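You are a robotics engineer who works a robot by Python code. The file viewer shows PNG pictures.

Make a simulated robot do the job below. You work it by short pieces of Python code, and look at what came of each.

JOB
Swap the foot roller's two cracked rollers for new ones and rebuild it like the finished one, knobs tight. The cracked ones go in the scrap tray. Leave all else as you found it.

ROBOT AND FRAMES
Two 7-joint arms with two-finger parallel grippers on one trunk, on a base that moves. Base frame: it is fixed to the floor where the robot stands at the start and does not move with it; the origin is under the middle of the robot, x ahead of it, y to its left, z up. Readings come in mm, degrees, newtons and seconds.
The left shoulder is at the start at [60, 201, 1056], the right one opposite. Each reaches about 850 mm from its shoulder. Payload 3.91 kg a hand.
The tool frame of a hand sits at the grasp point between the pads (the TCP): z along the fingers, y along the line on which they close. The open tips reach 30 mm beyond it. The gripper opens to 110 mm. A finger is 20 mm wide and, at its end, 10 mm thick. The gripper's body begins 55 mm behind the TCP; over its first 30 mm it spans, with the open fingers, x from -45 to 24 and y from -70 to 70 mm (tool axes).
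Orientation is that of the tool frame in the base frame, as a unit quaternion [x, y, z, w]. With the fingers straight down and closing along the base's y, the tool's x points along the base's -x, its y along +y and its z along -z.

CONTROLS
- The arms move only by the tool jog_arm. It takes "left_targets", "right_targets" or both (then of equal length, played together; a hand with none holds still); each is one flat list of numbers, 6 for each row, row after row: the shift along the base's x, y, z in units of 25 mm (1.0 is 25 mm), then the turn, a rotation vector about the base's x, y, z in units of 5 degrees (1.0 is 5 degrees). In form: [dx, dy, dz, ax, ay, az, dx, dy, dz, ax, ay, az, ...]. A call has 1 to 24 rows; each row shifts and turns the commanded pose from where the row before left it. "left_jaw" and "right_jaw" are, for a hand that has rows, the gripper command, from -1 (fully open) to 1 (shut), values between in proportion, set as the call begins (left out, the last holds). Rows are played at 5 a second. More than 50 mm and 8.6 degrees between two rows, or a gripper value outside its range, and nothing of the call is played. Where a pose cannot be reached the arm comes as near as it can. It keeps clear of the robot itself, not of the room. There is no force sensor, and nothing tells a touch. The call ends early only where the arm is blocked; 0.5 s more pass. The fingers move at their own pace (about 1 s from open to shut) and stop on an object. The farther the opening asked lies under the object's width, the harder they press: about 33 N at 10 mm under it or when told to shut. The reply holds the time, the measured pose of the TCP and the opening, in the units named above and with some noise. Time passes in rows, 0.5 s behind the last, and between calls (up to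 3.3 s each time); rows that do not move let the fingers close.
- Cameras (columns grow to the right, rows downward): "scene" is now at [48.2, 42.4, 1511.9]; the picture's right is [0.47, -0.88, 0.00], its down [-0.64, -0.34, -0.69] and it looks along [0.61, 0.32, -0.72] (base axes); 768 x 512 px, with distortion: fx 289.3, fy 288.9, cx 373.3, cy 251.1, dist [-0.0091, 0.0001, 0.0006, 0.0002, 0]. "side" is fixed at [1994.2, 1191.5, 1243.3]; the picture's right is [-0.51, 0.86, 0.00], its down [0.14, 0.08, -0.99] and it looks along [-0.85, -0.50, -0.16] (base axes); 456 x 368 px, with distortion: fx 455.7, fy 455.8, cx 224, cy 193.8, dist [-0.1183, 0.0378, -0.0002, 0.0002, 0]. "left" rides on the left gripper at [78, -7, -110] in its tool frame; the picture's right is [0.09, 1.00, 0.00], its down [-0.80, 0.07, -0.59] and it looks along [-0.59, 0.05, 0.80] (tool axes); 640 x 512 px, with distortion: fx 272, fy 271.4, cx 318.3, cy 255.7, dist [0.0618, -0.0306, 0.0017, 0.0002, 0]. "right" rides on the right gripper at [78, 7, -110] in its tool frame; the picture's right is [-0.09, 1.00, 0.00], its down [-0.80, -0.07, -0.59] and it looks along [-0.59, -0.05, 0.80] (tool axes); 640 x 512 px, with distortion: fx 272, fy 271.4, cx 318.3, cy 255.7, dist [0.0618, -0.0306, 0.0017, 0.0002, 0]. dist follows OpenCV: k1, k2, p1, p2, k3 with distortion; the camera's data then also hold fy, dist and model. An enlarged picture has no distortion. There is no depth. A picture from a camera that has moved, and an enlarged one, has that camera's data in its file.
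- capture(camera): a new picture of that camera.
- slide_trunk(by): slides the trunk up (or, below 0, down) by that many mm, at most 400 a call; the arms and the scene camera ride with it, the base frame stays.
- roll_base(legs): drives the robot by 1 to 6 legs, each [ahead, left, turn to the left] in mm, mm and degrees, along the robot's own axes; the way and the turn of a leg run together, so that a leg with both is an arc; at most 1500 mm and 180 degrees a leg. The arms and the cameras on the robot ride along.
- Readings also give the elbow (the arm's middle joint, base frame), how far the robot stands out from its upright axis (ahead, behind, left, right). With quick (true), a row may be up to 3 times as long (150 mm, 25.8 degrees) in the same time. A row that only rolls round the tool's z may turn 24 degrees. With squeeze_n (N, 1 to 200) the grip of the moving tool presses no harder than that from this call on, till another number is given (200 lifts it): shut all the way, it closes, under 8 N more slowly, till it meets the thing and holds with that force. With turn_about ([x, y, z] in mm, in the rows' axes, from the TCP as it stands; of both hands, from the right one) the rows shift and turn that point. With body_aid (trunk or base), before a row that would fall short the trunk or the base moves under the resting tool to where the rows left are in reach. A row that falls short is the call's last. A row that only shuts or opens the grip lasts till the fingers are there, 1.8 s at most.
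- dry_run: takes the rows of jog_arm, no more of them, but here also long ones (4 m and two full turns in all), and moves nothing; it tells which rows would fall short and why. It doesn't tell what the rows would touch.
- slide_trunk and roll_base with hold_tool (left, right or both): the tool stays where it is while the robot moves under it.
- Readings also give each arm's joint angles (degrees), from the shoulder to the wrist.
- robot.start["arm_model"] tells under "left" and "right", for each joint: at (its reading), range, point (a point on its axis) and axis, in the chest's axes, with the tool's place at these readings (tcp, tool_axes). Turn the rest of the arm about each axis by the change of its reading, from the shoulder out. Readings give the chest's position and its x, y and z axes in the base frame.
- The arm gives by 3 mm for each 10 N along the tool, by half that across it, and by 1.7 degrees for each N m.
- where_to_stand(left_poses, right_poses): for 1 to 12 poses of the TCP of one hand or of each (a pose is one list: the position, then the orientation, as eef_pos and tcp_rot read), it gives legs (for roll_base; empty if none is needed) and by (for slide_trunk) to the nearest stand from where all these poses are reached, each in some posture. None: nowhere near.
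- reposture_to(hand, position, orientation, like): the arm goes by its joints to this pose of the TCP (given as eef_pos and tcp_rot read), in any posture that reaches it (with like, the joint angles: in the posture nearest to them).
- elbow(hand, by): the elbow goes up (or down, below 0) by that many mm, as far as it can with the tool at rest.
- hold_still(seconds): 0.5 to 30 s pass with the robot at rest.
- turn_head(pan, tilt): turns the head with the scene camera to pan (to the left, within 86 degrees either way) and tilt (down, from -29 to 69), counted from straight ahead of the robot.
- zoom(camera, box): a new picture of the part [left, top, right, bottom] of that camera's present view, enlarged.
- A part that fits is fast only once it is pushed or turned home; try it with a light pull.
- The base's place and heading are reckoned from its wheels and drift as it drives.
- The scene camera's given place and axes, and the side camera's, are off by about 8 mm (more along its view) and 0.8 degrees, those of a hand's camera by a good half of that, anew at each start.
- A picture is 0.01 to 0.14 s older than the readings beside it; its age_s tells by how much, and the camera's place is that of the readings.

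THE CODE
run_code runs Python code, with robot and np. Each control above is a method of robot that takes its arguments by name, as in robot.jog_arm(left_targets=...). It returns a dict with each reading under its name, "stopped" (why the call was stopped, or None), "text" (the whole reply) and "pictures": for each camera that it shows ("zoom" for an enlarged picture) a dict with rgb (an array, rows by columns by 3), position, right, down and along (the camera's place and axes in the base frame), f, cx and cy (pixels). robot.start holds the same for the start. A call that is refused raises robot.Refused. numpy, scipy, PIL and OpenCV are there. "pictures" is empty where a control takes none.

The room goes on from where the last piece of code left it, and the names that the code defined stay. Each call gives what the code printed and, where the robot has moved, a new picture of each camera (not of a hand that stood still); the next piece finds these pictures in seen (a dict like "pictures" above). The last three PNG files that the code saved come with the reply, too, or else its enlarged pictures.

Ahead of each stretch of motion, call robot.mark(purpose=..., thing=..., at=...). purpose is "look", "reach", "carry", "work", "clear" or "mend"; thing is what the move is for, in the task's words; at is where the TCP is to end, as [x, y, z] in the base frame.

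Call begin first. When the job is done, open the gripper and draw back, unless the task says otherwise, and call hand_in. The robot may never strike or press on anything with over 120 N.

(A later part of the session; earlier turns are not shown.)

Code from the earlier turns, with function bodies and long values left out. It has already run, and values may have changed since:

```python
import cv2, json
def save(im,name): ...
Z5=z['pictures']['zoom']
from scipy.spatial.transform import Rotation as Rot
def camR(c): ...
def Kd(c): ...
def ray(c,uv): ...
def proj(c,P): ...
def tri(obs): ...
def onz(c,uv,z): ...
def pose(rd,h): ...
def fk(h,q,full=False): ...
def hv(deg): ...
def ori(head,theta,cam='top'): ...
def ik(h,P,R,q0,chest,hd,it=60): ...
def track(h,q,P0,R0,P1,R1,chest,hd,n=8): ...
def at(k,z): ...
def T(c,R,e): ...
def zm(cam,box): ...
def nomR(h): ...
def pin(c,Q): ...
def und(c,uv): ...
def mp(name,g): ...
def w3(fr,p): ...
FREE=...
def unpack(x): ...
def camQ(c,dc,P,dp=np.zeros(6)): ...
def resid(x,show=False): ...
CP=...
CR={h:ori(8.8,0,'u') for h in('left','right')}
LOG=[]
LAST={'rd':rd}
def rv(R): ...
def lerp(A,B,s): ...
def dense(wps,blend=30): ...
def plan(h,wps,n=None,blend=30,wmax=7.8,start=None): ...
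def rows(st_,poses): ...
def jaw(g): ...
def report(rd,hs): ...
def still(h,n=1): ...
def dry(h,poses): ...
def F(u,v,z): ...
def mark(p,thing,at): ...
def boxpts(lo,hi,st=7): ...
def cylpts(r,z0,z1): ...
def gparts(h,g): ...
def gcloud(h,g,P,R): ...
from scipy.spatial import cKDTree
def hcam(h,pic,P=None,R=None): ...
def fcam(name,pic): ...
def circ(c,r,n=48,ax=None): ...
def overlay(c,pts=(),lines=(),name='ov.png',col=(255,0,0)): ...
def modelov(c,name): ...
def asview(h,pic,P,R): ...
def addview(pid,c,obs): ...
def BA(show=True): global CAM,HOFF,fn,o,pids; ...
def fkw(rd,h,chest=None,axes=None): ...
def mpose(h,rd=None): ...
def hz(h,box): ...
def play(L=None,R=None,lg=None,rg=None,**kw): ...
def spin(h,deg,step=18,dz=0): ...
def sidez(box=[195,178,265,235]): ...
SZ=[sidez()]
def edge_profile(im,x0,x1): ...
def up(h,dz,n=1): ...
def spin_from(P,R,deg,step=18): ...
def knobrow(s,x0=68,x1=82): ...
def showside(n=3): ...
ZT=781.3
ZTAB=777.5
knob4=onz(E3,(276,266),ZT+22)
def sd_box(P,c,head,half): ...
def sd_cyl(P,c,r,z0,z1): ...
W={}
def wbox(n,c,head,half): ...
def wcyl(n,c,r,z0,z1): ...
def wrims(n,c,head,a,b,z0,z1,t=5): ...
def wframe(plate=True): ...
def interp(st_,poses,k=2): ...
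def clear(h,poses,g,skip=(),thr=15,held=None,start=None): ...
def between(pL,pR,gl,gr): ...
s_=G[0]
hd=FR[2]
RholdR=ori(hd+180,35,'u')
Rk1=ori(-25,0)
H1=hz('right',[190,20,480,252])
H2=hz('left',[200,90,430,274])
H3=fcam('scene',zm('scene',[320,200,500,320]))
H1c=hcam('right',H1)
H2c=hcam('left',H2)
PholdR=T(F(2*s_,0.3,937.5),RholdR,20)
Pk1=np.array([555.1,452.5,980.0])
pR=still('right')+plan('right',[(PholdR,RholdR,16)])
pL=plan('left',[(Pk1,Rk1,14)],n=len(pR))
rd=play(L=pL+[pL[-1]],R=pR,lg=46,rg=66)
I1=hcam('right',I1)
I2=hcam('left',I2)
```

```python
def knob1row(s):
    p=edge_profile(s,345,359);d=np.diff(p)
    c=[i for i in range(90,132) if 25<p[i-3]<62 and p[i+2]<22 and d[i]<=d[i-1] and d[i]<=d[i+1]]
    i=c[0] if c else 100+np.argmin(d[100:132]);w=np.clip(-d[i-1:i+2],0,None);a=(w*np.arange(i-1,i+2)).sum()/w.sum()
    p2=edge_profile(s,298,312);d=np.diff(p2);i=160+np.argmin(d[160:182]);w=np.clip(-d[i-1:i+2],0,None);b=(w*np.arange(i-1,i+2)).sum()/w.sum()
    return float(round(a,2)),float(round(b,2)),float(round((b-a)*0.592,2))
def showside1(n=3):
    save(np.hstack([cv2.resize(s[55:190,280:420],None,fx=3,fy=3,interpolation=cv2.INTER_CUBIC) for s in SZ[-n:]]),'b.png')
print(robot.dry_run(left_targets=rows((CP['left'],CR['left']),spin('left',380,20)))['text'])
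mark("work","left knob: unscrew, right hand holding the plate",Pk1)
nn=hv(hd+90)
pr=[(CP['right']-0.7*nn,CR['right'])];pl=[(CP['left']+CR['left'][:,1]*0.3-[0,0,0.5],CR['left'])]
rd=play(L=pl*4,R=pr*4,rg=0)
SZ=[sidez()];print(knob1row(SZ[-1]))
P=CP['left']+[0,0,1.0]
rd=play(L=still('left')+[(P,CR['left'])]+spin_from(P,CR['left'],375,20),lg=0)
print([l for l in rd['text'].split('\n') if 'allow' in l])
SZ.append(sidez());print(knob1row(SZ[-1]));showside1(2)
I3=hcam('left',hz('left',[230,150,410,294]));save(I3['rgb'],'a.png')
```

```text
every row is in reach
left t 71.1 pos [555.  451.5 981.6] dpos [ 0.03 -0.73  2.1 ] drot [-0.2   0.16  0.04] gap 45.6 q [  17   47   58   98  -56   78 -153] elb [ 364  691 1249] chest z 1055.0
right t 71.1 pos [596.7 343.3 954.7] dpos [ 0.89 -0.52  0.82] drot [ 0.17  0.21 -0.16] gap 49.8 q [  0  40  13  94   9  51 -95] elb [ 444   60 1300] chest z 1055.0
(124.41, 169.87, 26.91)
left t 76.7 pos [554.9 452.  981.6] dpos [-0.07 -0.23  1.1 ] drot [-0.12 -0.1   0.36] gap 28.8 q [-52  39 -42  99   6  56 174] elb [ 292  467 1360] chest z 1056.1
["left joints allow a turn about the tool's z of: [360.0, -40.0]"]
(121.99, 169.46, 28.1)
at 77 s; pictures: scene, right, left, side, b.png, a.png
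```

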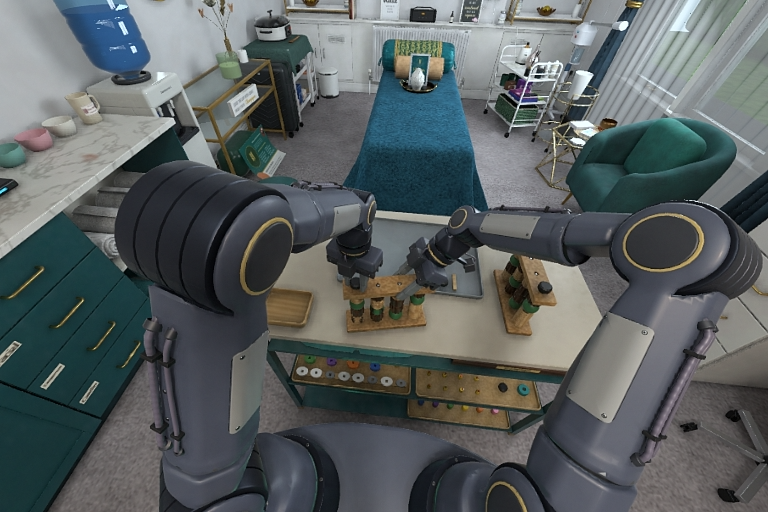

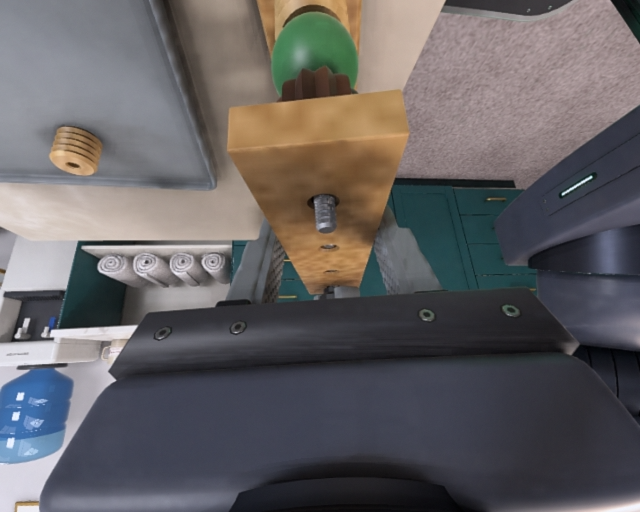

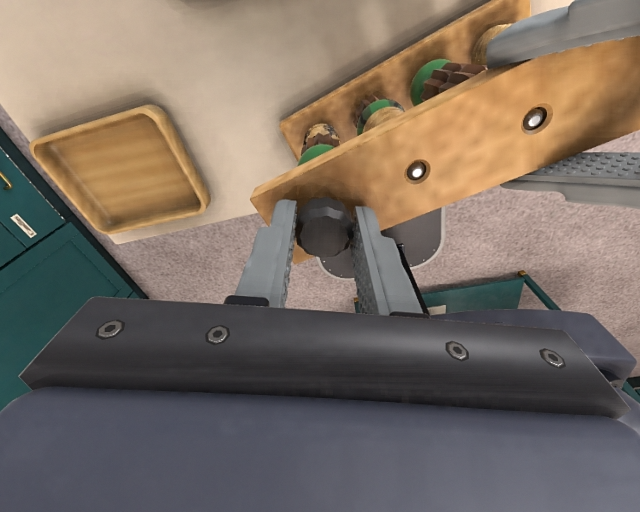

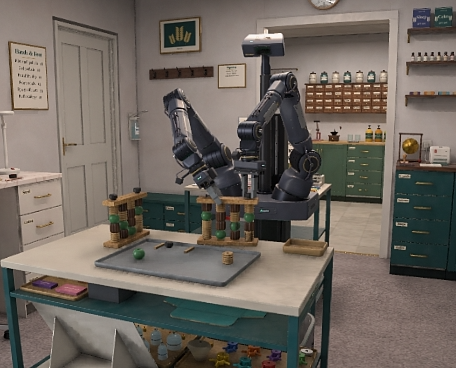

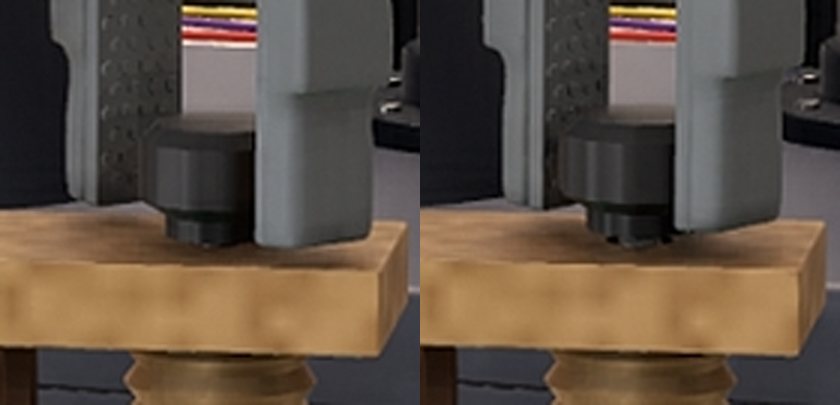

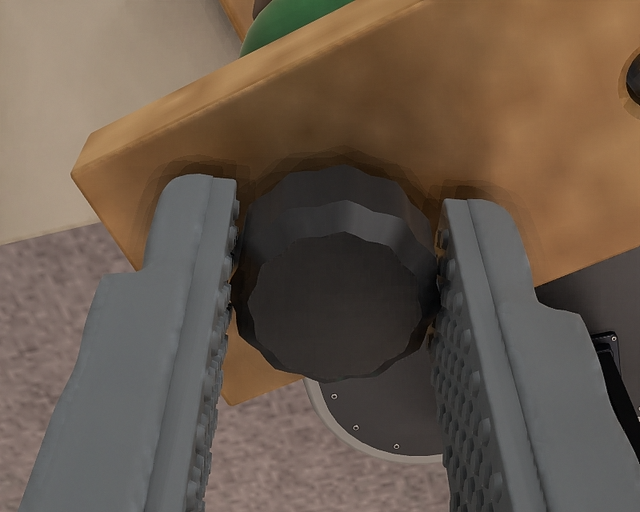

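```python
def xhead(h): return np.degrees(np.arctan2(CR[h][1,0],CR[h][0,0]))
def stroke(h,back,fwd,dz0,dz1,g=44,step=21):
    k='L' if h=='left' else 'R';gk='lg' if h=='left' else 'rg'
    P=CP[h]+[0,0,dz0]
    play(**{k:still(h)+[(P,CR[h])]+spin_from(P,CR[h],back,22.5),gk:g})
    P=CP[h]+[0,0,dz1]
    return play(**{k:still(h)+[(P,CR[h])]+spin_from(P,CR[h],fwd,step),gk:0})
mark("work","left knob: unscrew, right hand holding the plate",CP['left']+[0,0,3])
rd=stroke('left',-382,370,0.3,1.2);SZ.append(sidez());print(knob1row(SZ[-1]))
rd=stroke('left',-370,370,0.3,1.2);SZ.append(sidez());print(knob1row(SZ[-1]));showside1(3)
I3=hcam('left',hz('left',[230,150,410,294]));save(I3['rgb'],'a.png')
```

```text
left t 81.8 pos [555.3 452.6 981.5] dpos [0.33 0.37 0.7 ] drot [ 0.   -0.    0.06] gap 43.9 q [   6   39   41   99  -45   70 -168] elb [ 344  658 1296] chest z 1055.9
left t 86.8 pos [554.8 452.7 981.7] dpos [-0.17  0.47 -0.3 ] drot [-0.11  0.02  0.1 ] gap 28.9 q [-51  38 -41  98   6  56 162] elb [ 292  468 1360] chest z 1054.0
(119.58, 169.79, 29.72)
left t 91.7 pos [555.7 451.8 982.3] dpos [ 0.73 -0.43  0.  ] drot [-0.08  0.14  0.06] gap 44.2 q [   6   38   40   98  -44   70 -168] elb [ 342  654 1297] chest z 1054.1
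left t 97.0 pos [555.8 451.  983.9] dpos [ 0.83 -1.23  0.4 ] drot [ 0.11 -0.02  0.57] gap 28.7 q [-52  39 -42  98   7  57 162] elb [ 293  462 1358] chest z 1054.3
(117.32, 169.57, 30.93)
at 97 s; pictures: scene, left, side, b.png, a.png
```

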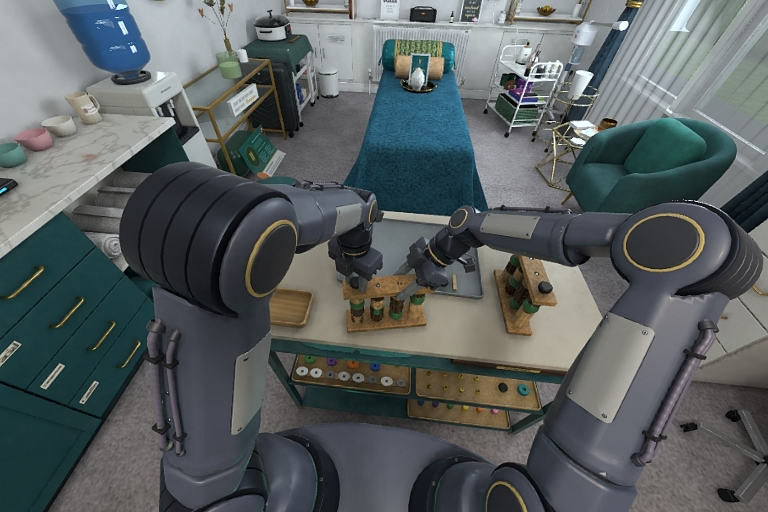

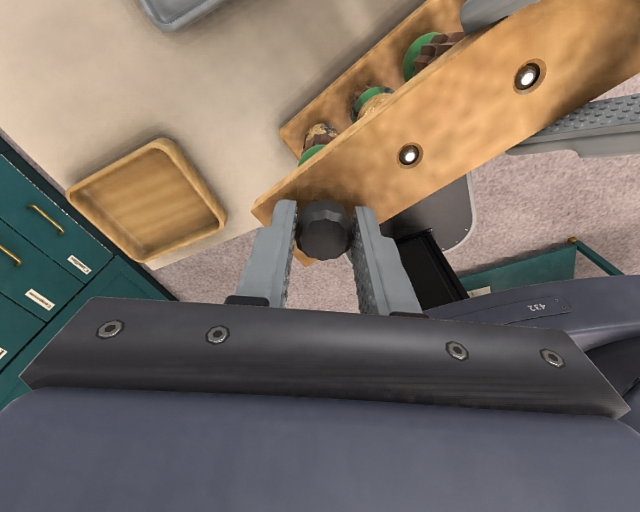

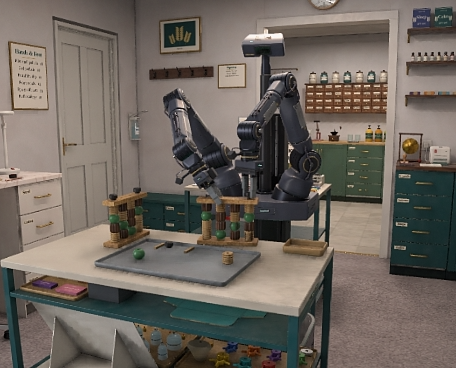

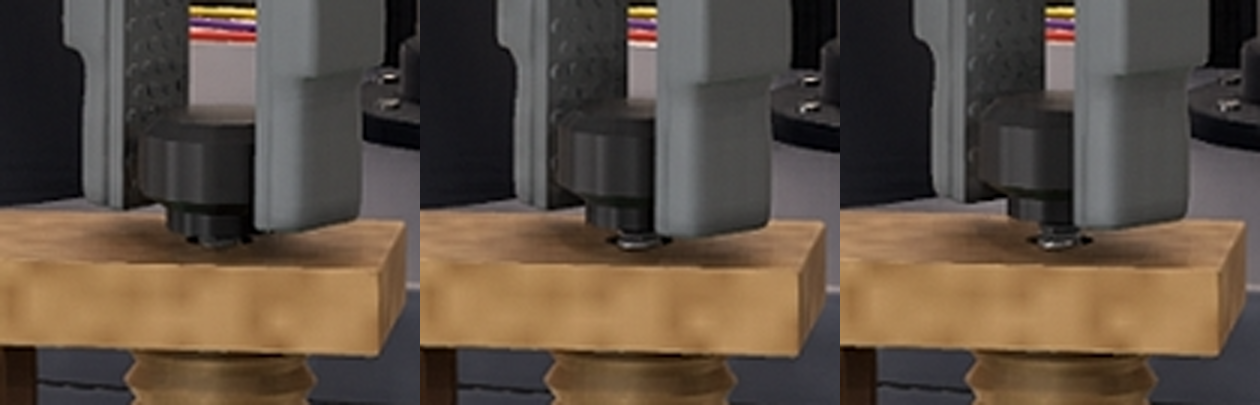

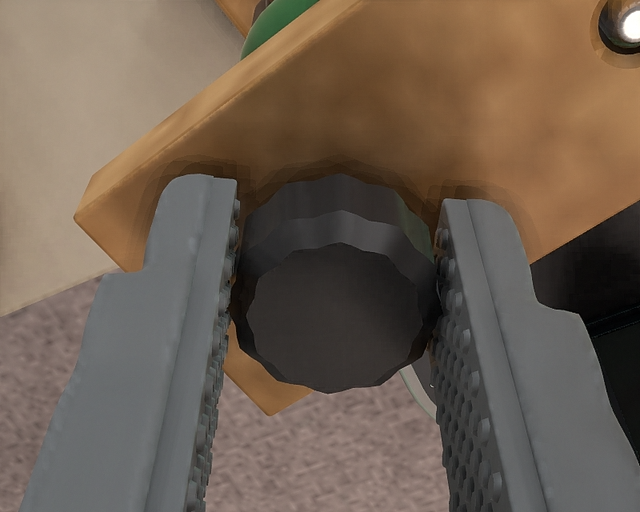

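```python
rd=stroke('left',-368,373,0.2,3.2);SZ.append(sidez());print(knob1row(SZ[-1]));showside1(2)
I3=hcam('left',hz('left',[230,150,410,294]));save(I3['rgb'],'a.png');print(CP['left'],xhead('left'))
```

```text
left t 102.2 pos [555.8 453.6 985.7] dpos [0.83 1.37 2.  ] drot [-0.05  0.25  0.45] gap 43.7 q [   5   38   39   98  -44   70 -166] elb [ 341  651 1301] chest z 1054.3
left t 107.4 pos [556.4 452.9 986.2] dpos [ 1.43  0.67 -0.7 ] drot [ 0.   -0.    0.32] gap 28.6 q [-55  40 -46  98  10  58 164] elb [ 288  456 1360] chest z 1054.2
(110.98, 169.85, 34.85)
[554.97 452.23 986.9 ] -17.000000000000064
at 107 s; pictures: scene, left, side, b.png, a.png
```

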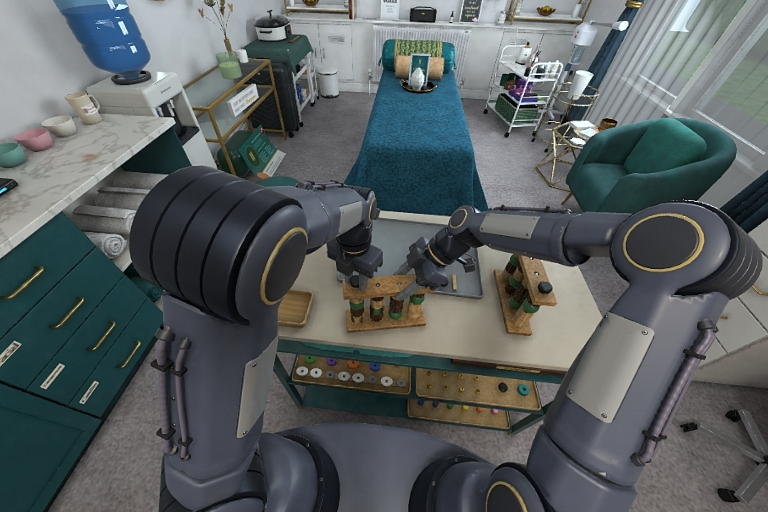

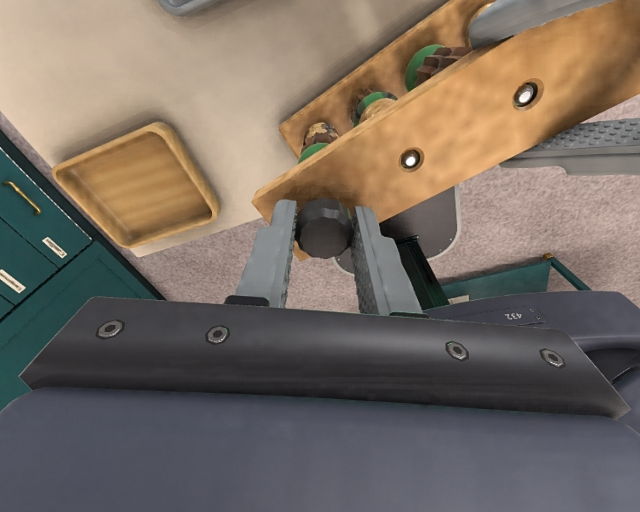

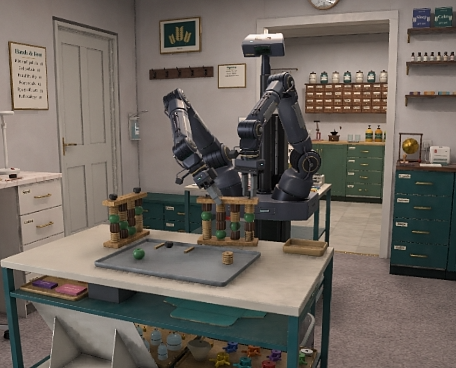

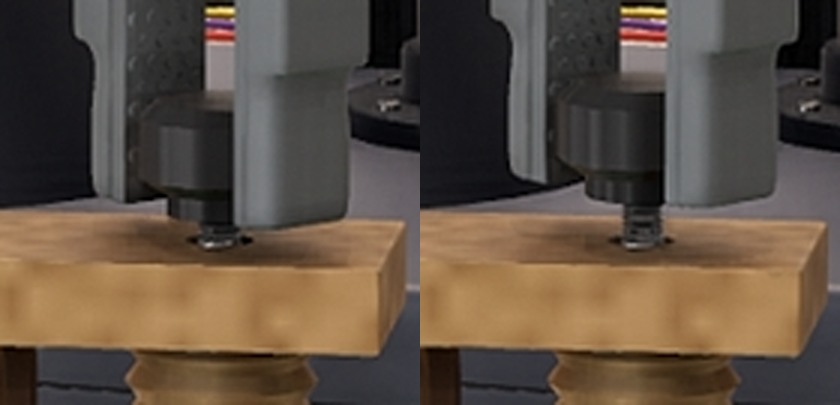

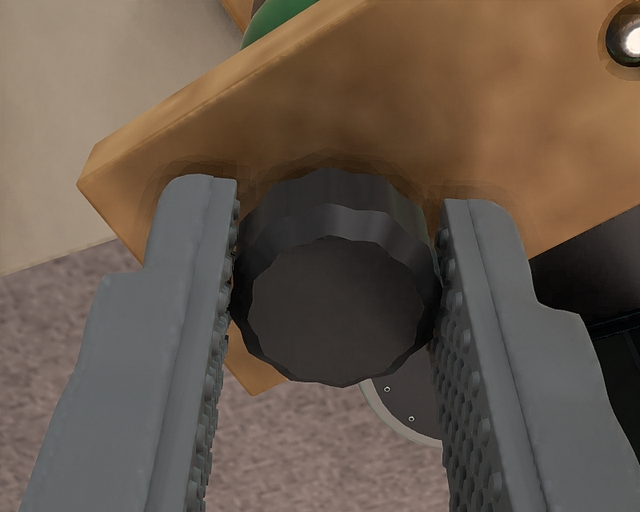

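```python
Pk1=CP['left'].copy();PholdR=CP['right'].copy()
I1=hcam('right',hz('right',[200,120,440,312]));RN0=hcam('right',robot.capture(camera='right')['pictures']['right'])
SD0=zm('side',[185,160,275,250])
mark("carry","left knob and top plate, off the rods",PholdR+[0,0,42])
pL=plan('left',[(Pk1+[0,0,55],CR['left'],12)],n=7);pR=still('right')+plan('right',[(PholdR+[0,0,42],CR['right'],9)],n=6)
rd=play(L=pL,R=pR)
SD1=zm('side',[185,160,275,250]);save(np.hstack([SD0['rgb'],SD1['rgb']]),'a.png')
J1=fcam('scene',zm('scene',[240,200,500,373]));save(J1['rgb'],'b.png')
```

```text
left t 109.4 pos [ 552.8  451.8 1040.7] dpos [-2.17 -0.43 -1.2 ] drot [-0.1   0.13  0.2 ] gap 28.6 q [-60  37 -52  94  10  67 164] elb [ 264  455 1368] chest z 1053.8
right t 109.4 pos [597.  344.  997.1] dpos [1.19 0.18 1.22] drot [ 0.01  0.18 -0.15] gap 49.8 q [ -2  36  14  92   9  56 -92] elb [ 425   60 1312] chest z 1053.8
at 109 s; pictures: scene, right, left, side, a.png, b.png
```

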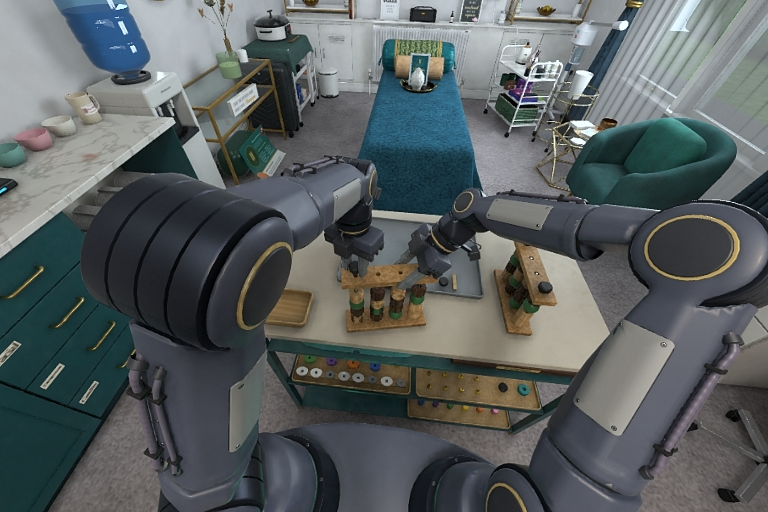

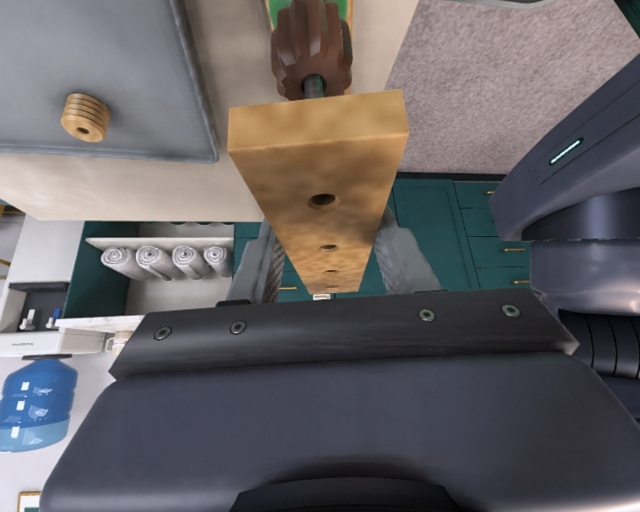

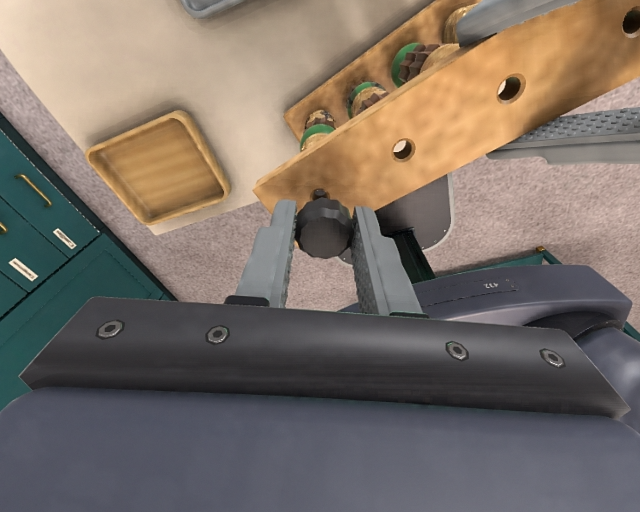

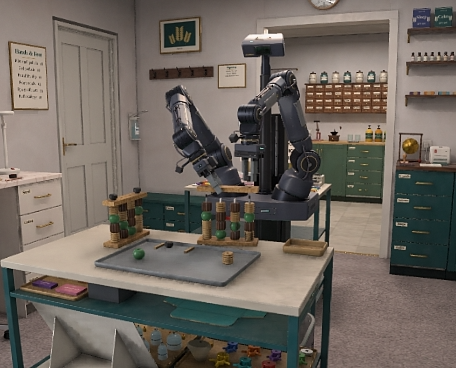

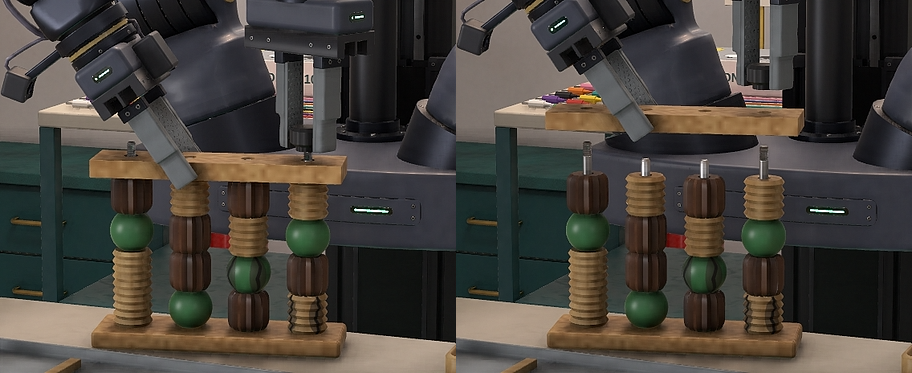

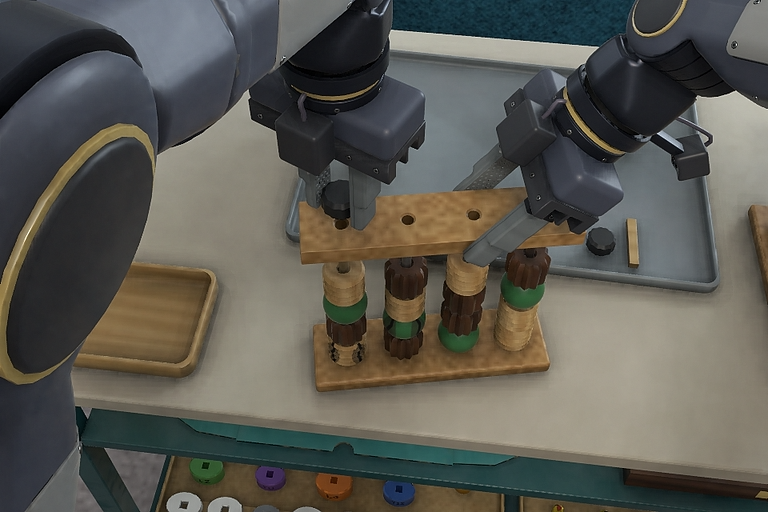

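```python
LN=hcam('left',seen['left'],*mpose('left'));Z5c=fcam('side',Z5)
print(tri([(LN,(183,112)),(J1,(214,270))]),tri([(LN,(229,191)),(J1,(189,367)),(Z5c,(198,137))]))
for uv in [(86,152),(185,110),(232,192),(143,226)]: print('scrap',onz(LN,uv,802))
for uv in [(72,335),(697,410),(220,72),(430,92),(670,245),(400,385)]: print('tray',onz(H3,uv,792))
RN=hcam('right',seen['right'],*mpose('right'))
for uv in [(218,161),(190,0),(0,152)]: print('tray R',onz(RN,uv,792))
print('new rib',tri([(RN,(83,131)),(fcam('side',zm('side',[210,240,250,272])),(203,133))]),onz(RN,(83,131),ZT+34),onz(RN0,(74,165),ZT+34))
Q1=fcam('side',zm('side',[120,225,200,270]));print(proj(Q1,FREE['NB']),proj(Q1,FREE['NB']+[0.8,-5,-1.5]))
def swivel_sols(h,P,R,q0,chest,hd_):
    q,e,pts=ik(h,P,R,q0,chest,hd_);out=[(q,e,pts)]
    for sg in(1,-1):
        qq=q.copy();nprev=None
        for k in range(25):
            p,Rt,pt,ax=fk(h,qq,True);J=np.vstack([np.cross(ax,p-pt).T/300,ax.T]);n=np.linalg.svd(J)[2][-1]
            n=n*sg*np.sign(n[2]) if nprev is None else n*np.sign(n@nprev);nprev=n
            qq,e,pts=ik(h,P,R,qq+n*8,chest,hd_);out.append((qq,e,pts))
    return [o_ for o_ in out if o_[1]<1]
def armclear(pts,names):
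    res=1e9
    for a,b,r in((pts[1],pts[3],62),(pts[3],pts[5],48)):
        Q=a+(b-a)*np.linspace(0,1,30)[:,None]
        res=min(res,min(W[n](Q).min()-r for n in names))
    return res
wframe(False);W.pop('knob1',None);rods=['rod1','rod2','rod3','rod4','s3_3','s4_3']
NB=np.array([898.5,227.5,798.3])
for fwd,dz in[(0,0),(60,40),(60,70),(60,90)]:
    chest=np.array([126,305,1055+dz])+hv(8.8)*fwd
    for head in(-45,-55):
        R=ori(head,65);S=swivel_sols('left',T(NB,R,23),R,[2,103,60,36,-38,16,123],chest,8.8)
        print(fwd,dz,head,[(s[2][3].round(0).astype(int).tolist(),round(armclear(s[2],rods))) for s in sorted(S,key=lambda s:-s[2][3][1])[::6]])
```

```text
(array([598.89, 598.58, 808.44]), [3.6, 3.6]) (array([500.63, 586.84, 800.83]), [2.0, 0.9, 1.9])
scrap [580.71 730.18 802.  ]
scrap [599.57 594.51 802.  ]
scrap [500.94 581.87 802.  ]
scrap [476.33 723.69 802.  ]
tray [673.96 554.69 792.  ]
tray [724.92 113.5  792.  ]
tray [982.73 524.5  792.  ]
tray [1005.56  340.51  792.  ]
tray [877.31 133.94 792.  ]
tray [692.2 317.1 792. ]
tray R [671.19 555.5  792.  ]
tray R [679.16 372.65 792.  ]
tray R [918.85 588.27 792.  ]
new rib (array([791.19, 497.91, 820.4 ]), [0.6, 0.6]) [794.83 503.52 815.3 ] [792.34 501.51 815.3 ]
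[[115.46 221.78]] [[107.88 223.39]]
0 0 -45 [([480, 508, 967], -35), ([475, 506, 951], -38), ([487, 500, 1000], -32), ([465, 491, 924], -49), ([489, 476, 1026], -17), ([484, 442, 1039], -8), ([473, 402, 1030], -15)]
0 0 -55 []
60 40 -45 [([527, 572, 979], 19), ([536, 569, 1006], 22), ([539, 565, 1018], 24), ([542, 562, 1027], 26), ([505, 560, 929], 4), ([505, 560, 929], 4), ([543, 560, 1031], 27), ([546, 553, 1046], 30), ([551, 511, 1089], 42)]
60 40 -55 [([529, 561, 981], 24), ([537, 558, 1007], 28), ([513, 552, 943], 13), ([548, 534, 1052], 37), ([550, 492, 1082], 44), ([539, 430, 1090], 41)]
60 70 -45 [([522, 560, 992], 10), ([529, 558, 1010], 15), ([534, 555, 1023], 18), ([507, 554, 961], 2), ([507, 554, 961], 2), ([507, 554, 961], 2), ([538, 551, 1036], 22), ([544, 539, 1058], 29), ([549, 493, 1099], 45)]
60 70 -55 [([524, 545, 995], 14), ([533, 542, 1019], 21), ([540, 533, 1041], 28), ([546, 506, 1071], 38), ([543, 458, 1088], 44)]
60 90 -45 [([519, 549, 1004], 5), ([525, 548, 1018], 11), ([531, 545, 1032], 16), ([538, 537, 1052], 23), ([546, 508, 1086], 37)]
60 90 -55 [([522, 531, 1008], 7), ([514, 528, 991], -1), ([538, 515, 1053], 27), ([542, 484, 1077], 37), ([535, 440, 1084], 38)]
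at 109 s; pictures: 159_zoom.png, 160_zoom.png
```

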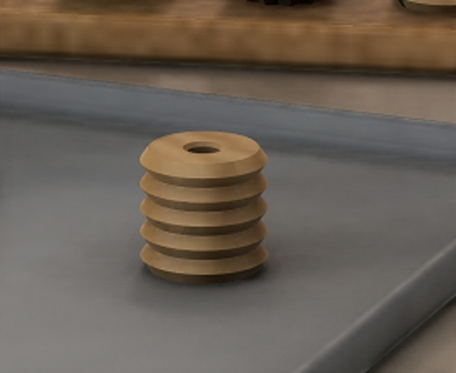

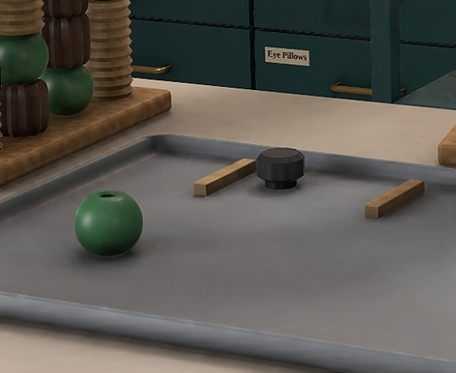

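```python
for fwd,lf,dz in[(65,0,30),(65,50,10),(65,50,40),(65,90,10),(65,90,40),(65,130,20)]:
    chest=np.array([126,305,1055+dz])+hv(8.8)*fwd+hv(98.8)*lf
    for head in(-42,-50,-58):
        R=ori(head,65);S=swivel_sols('left',T(NB,R,23),R,[2,103,60,36,-38,16,123],chest,8.8)
        if not S: print(fwd,lf,dz,head,'none');continue
        S=sorted(S,key=lambda s:s[2][3][2]);S=[S[0],S[len(S)//2],S[-1]]
        print(fwd,lf,dz,head,'q4',S[0][0][3].round(),[(s[2][3].round(0).astype(int).tolist(),round(armclear(s[2],rods))) for s in S])
```

```text
65 0 30 -42 q4 53.0 [([508, 567, 917], 5), ([551, 560, 1043], 31), ([555, 545, 1065], 35)]
65 0 30 -50 q4 47.0 [([509, 562, 919], 12), ([539, 576, 995], 32), ([546, 444, 1109], 49)]
65 0 30 -58 q4 39.0 [([514, 548, 924], 13), ([551, 549, 1034], 40), ([548, 450, 1088], 48)]
65 50 10 -42 q4 46.0 [([515, 575, 918], 12), ([547, 558, 1041], 27), ([548, 549, 1052], 28)]
65 50 10 -50 q4 41.0 [([513, 568, 915], 17), ([540, 579, 991], 34), ([529, 461, 1084], 34)]
65 50 10 -58 q4 31.0 [([517, 553, 924], 17), ([545, 550, 1022], 34), ([534, 473, 1060], 24)]
65 50 40 -42 q4 42.0 [([513, 568, 945], 7), ([543, 558, 1034], 23), ([544, 551, 1046], 25)]
65 50 40 -50 q4 36.0 [([514, 563, 947], 15), ([542, 556, 1030], 30), ([532, 469, 1084], 34)]
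65 50 40 -58 q4 25.0 [([516, 542, 954], 10), ([540, 534, 1029], 26), ([533, 480, 1056], 22)]
65 90 10 -42 q4 36.0 [([528, 575, 975], 17), ([536, 555, 1027], 17), ([536, 555, 1028], 17)]
65 90 10 -50 q4 30.0 [([513, 564, 935], 14), ([534, 553, 1021], 23), ([519, 488, 1056], 13)]
65 90 10 -58 q4 16.0 [([510, 534, 943], 2), ([528, 534, 1003], 13), ([520, 498, 1020], -2)]
65 90 40 -42 q4 31.0 [([526, 559, 1004], 9), ([529, 553, 1020], 11), ([520, 492, 1070], 17)]
65 90 40 -50 q4 23.0 [([512, 552, 969], 8), ([527, 535, 1030], 14), ([515, 486, 1052], 9)]
65 90 40 -58 none
65 130 20 -42 q4 18.0 [([500, 546, 964], -10), ([508, 530, 1014], -9), ([496, 497, 1029], -15)]
65 130 20 -50 none
65 130 20 -58 none
at 109 s; pictures: none, as the robot has not moved
```

```python
b0=np.array(LAST['rd']['robot x, y, heading'])
mark("carry","left knob and top plate; closer stand to reach the new rollers",CP['left']+[59,9,30])
rd=robot.slide_trunk(by=30);print(rd['stopped'],rd['chest position'],rd['left_eef_pos'],rd['right_eef_pos'],rd['trunk travel left (down, up)'])
rd=robot.roll_base(legs=[[60,0,0]]);print(rd['text'])
LAST['rd']=LAST['left']=LAST['right']=rd
b1=np.array(rd['robot x, y, heading']);dR=Rot.from_euler('z',b1[2]-b0[2],degrees=True).as_matrix()
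for h in CP:
    CP[h]=dR@(CP[h]-[b0[0],b0[1],0])+[b1[0],b1[1],30];CR[h]=dR@CR[h]
report(rd,CP)
```

```text
None [128.5, 303.1, 1085.3] [553.9, 452.8, 1071.4] [597.3, 343.6, 1025.4] [-530.0, 60.0]
t: 111.8
left_eef_pos: [612.2, 461.5, 1070.5]
left_tcp_rot: [0.989, -0.146, -0.001, 0.001]
left_finger_gap: 28.6
left_joint angles: [-60.4, 37.1, -52.1, 93.5, 9.8, 66.9, 163.6]
left_elbow: [323.2, 462.9, 1398.2]
right_eef_pos: [657.1, 353.3, 1027.2]
right_tcp_rot: [0.782, -0.546, -0.249, -0.171]
right_finger_gap: 49.8
right_joint angles: [-2.2, 36.0, 13.3, 92.3, 9.4, 56.0, -92.4]
right_elbow: [482.8, 68.6, 1343.3]
trunk travel left (down, up): [-529.0, 61.0]
robot x, y, heading: [187.3, 313.7, 8.6]
stands out: [546.0, 287.0, 296.0, 361.0]
chest position: [187.1, 312.5, 1085.3]
chest axes: [[0.9882, 0.1533, -0.0027], [-0.1533, 0.9882, 0.0004], [0.0027, 0.0, 1.0]]
head pan, tilt: [6.0, 48.0]
left t 111.8 pos [ 612.2  461.5 1070.5] dpos [-8.09  0.48 -1.4 ] drot [-0.1   0.13  0.4 ] gap 28.6 q [-60  37 -52  94  10  67 164] elb [ 323  463 1398] chest z 1085.3
right t 111.8 pos [ 657.1  353.3 1027.2] dpos [-3.65  0.83  1.32] drot [ 0.05  0.29 -0.02] gap 49.8 q [ -2  36  13  92   9  56 -92] elb [ 483   69 1343] chest z 1085.3
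at 112 s; pictures: scene, right, left, side
```

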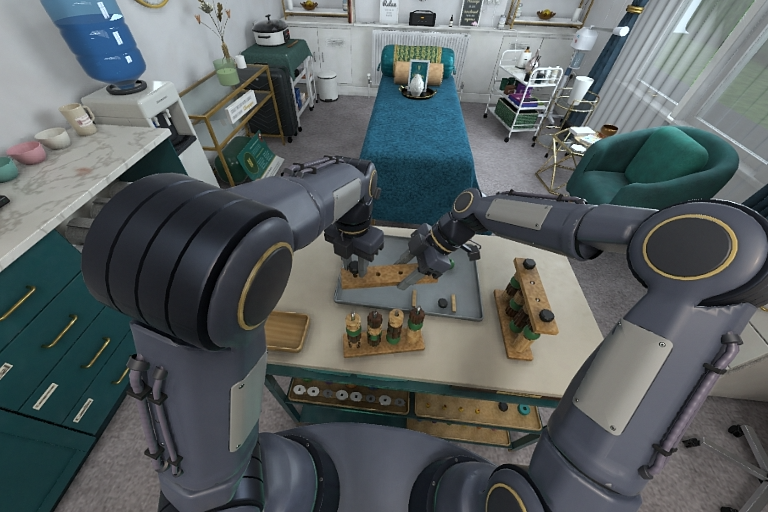

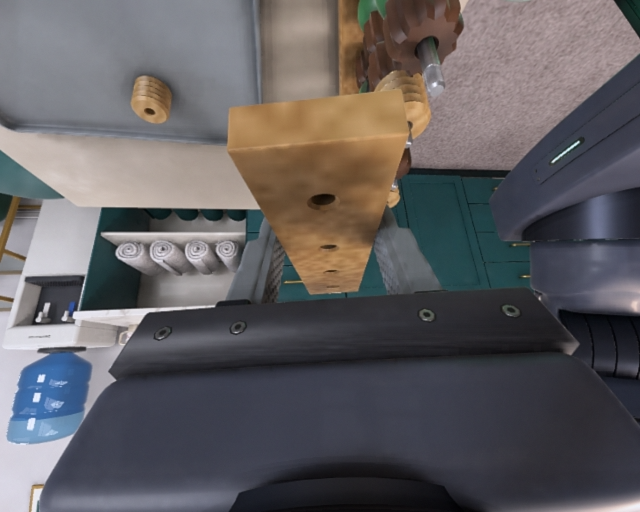

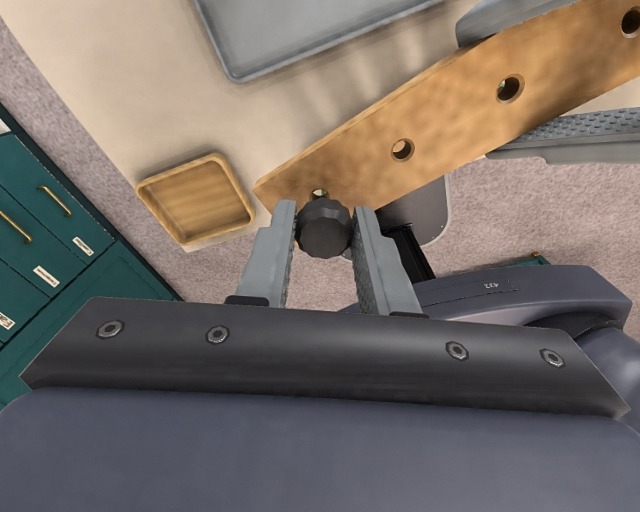

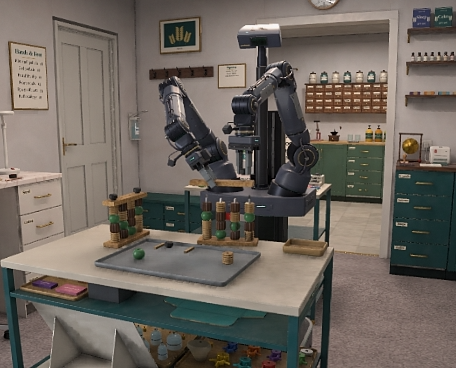

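```python
CP['left']=Pk1+[0,0,55]+[59.4,9.0,30];CP['right']=PholdR+[0,0,42]+[59.4,9.0,30]
for h in CR: CR[h]=dR.T@CR[h]
report(rd,CP)
trc=np.array([699,334.5,0])+160*hv(7)
wbox('trayfloor',np.r_[trc[:2],ZT-2],7,(160,224,2));wrims('trayrim',trc,7,160,224,ZT,792.5,6)
scr=np.array([539,658,0]);wrims('scraprim',scr,8,54,74,ZTAB,804,6);wbox('scrapfloor',np.r_[scr[:2],ZTAB+2],8,(54,74,2.5))
wbox('slat1',(743,318,ZT+4),7,(30,4,4.5));wbox('slat2',(757,200,ZT+4),7,(30,4,4.5))
NRp=np.array([792.5,499,0]);wcyl('newrib',NRp,17,ZT,ZT+34);wcyl('newball',NB,19,ZT,ZT+34)
def trayspot(y,depth): return np.array([673+(556-y)*0.1174+depth,y,0.])
spot1=trayspot(522,50);Rv=ori(-72,0)
PasideR=np.array([565,105,1035.])
pR=plan('right',[(PasideR,RholdR,34)]);pL=plan('left',[(spot1+[-12,-6,985],ori(-52,0),42,60),(spot1+[0,0,840],Rv,34)])
print(len(pL),len(pR),dry('left',pL),dry('right',pR),clear('left',pL+[(spot1+[0,0,816],Rv)],42),clear('right',pR,50),between(pL,pR,30,50))
plate_tool=(boxpts((-135.5,-25,-7.5),(83.5,25,7.5))@Rot.from_euler('z',hd,degrees=True).as_matrix().T+F(2*s_,0,937.5)-PholdR)@RholdR
print([round(cKDTree(plate_tool@b[1].T+b[0]).query(gcloud('left',30,*a))[0].min()) for a,b in zip(pL,pR+[pR[-1]]*9)])
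```

```text
left t 111.8 pos [ 612.2  461.5 1070.5] dpos [-2.17  0.27 -1.4 ] drot [-0.1   0.13  0.2 ] gap 28.6 q [-60  37 -52  94  10  67 164] elb [ 323  463 1398] chest z 1085.3
right t 111.8 pos [ 657.1  353.3 1027.2] dpos [1.89 0.48 1.32] drot [ 0.05  0.29 -0.22] gap 49.8 q [ -2  36  13  92   9  56 -92] elb [ 483   69 1343] chest z 1085.3
10 9 every row is in reach every row is in reach {('fing', 'trayfloor'): (4.7, 10), ('fing', 'table'): (8.5, 10), ('fing', 'trayrim1'): (12.3, 10)} {} [60, 89, 122, 161, 202, 239, 274, 309, 324, 324]
[15, 16, 64, 88, 125, 166, 203, 239, 263, 269]
at 112 s; pictures: scene, side
```

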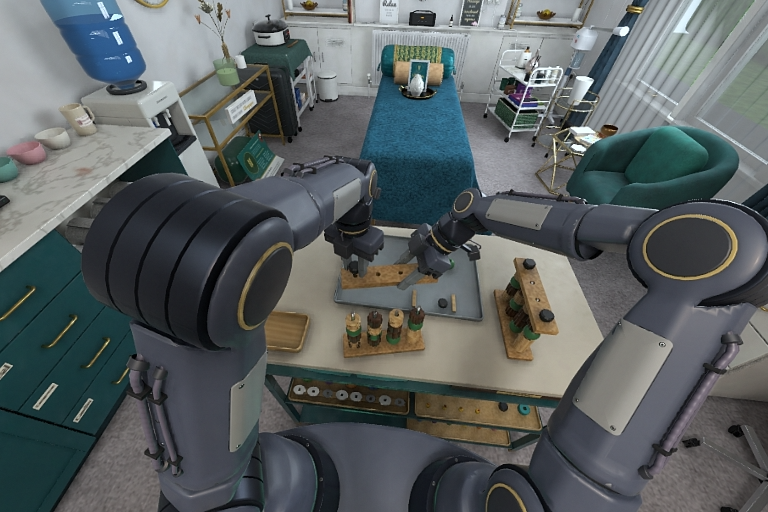

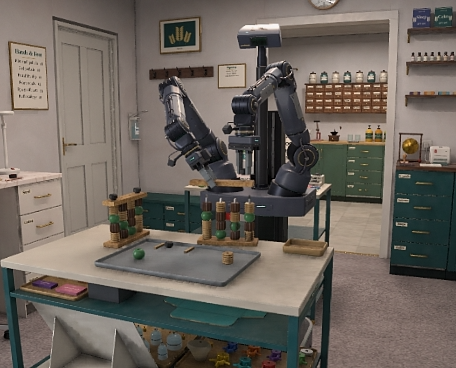

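```python
mark("carry","left knob to the work tray; top plate held aside",spot1+[0,0,816])
rd=play(L=still('left')+pL,R=pR)
M1=hz('left',[100,30,540,382]);M2=fcam('side',zm('side',[190,225,260,282]));M3=fcam('scene',zm('scene',[310,230,490,350]))
P=CP['left']*[1,1,0]
overlay(M1,[P+[0,0,ZT],NRp+[0,0,ZT+34]],[circ(P+[0,0,ZT],15),circ(NRp+[0,0,ZT+34],13)]+[circ(trayspot(y,52)+[0,0,ZT],17) for y in(465,421,377)],'a.png')
overlay(M2,[CP['left']-[0,0,35],NRp+[0,0,ZT+34]],[],'b.png')
overlay(M3,[F(0,0,957),F(s_,0,944.3),F(2*s_,0,944.3),F(3*s_,0,957),NB+[0,0,17],knob4],[],'c.png');
```

```text
left t 114.4 pos [724.8 518.9 839.6] dpos [-2.19 -3.1  -0.4 ] drot [0.2  0.28 0.3 ] gap 28.6 q [-24  65 -28  76   8  46 104] elb [ 499  503 1264] chest z 1084.6
right t 114.4 pos [ 567.   104.4 1035.2] dpos [ 2.  -0.6  0.2] drot [ 0.01  0.18 -0.15] gap 49.8 q [  28   11    7  110   10   71 -126] elb [ 354   -7 1386] chest z 1084.6
at 114 s; pictures: scene, right, left, side, a.png, b.png, c.png
```

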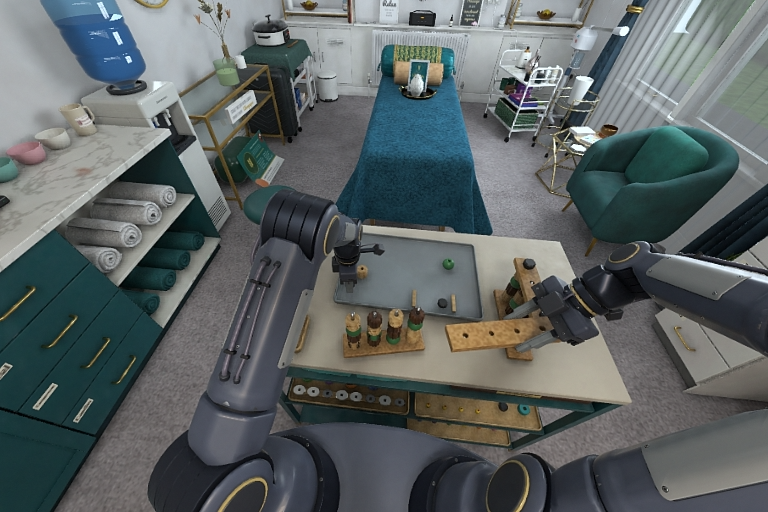

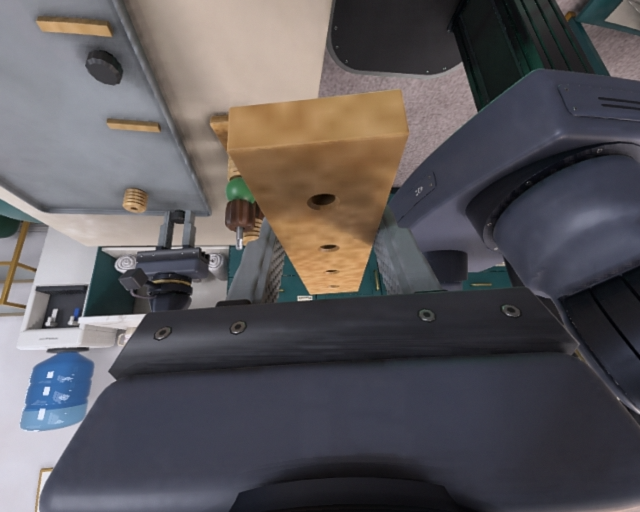

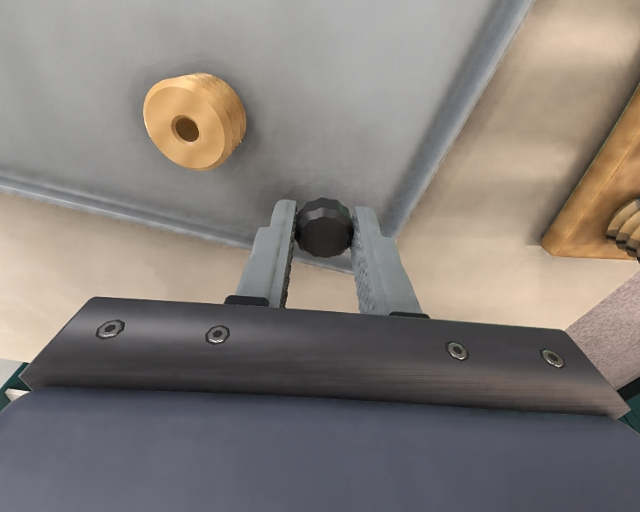

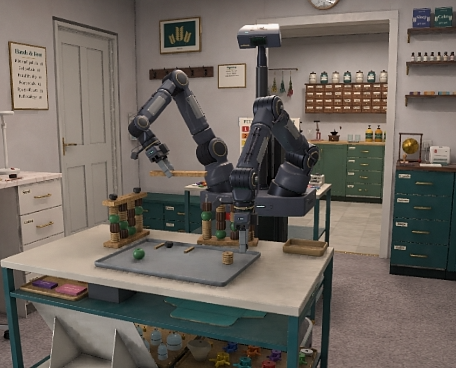

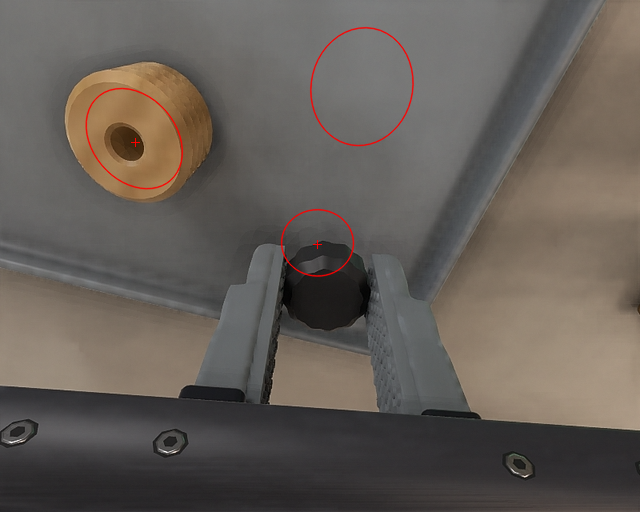

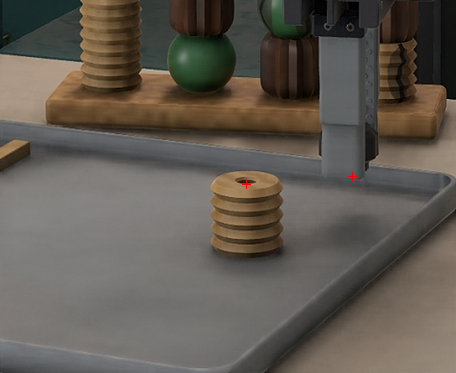

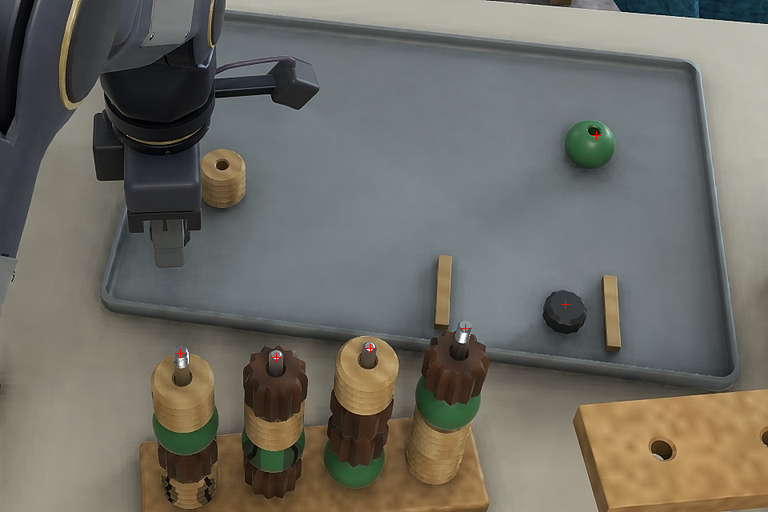

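```python
p=plan('left',[(spot1+[0,0,816.0],Rv,11)])
rd=play(L=p+[p[-1]])
N1=zm('side',[215,235,265,275])
rd=play(L=still('left'),lg=46)
N2=zm('side',[215,235,265,275]);N3=hz('left',[230,150,410,294])
knob1=onz(N3,(335,312),ZT+22)
save(np.hstack([N1['rgb'],N2['rgb']]),'a.png');save(N3['rgb'],'b.png')
wcyl('knob1',spot1,15,ZT,ZT+22)
RV=ori(hd,0)
p=plan('left',[(spot1+[0,0,865],Rv,25,20),(spot1+[-25,-10,1005],Rv,42,50),(F(0,0,1003),RV,36)])
print(len(p),clear('left',p,46))
mark("reach","top roller of rod 1",F(0,0,936.5))
rd=play(L=p+[p[-1]])
N4=hcam('left',hz('left',[190,20,480,252]));save(N4['rgb'],'c.png')
print(proj(N4,[F(0,0,957),F(s_,0,944.3),F(2*s_,0,944.3)]))
```

```text
left t 115.5 pos [723.8 522.1 816.3] dpos [-3.19  0.1   0.3 ] drot [0.2  0.28 0.39] gap 28.6 q [-22  67 -28  75   8  44 103] elb [ 510  500 1249] chest z 1084.6
left t 116.5 pos [724.3 521.8 815.9] dpos [-2.69 -0.2  -0.1 ] drot [0.18 0.44 0.39] gap 45.7 q [-22  68 -28  75   8  44 103] elb [ 507  502 1247] chest z 1084.6
11 {('fing', 'knob1'): (8.0, 0), ('fing', 'trayrim1'): (10.3, 0), ('fing', 'trayfloor'): (10.5, 0), ('fing', 'table'): (14.3, 0)}
left t 119.1 pos [ 553.5  453.3 1002.2] dpos [-2.31  1.11 -0.8 ] drot [0.16 0.03 0.48] gap 45.7 q [-55  31 -38 111   0  51 122] elb [ 316  500 1406] chest z 1084.0
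[[ 295.66  407.68]
 [ 319.22  171.79]
 [ 357.17 -169.87]]
at 119 s; pictures: scene, left, side, a.png, b.png, c.png
```

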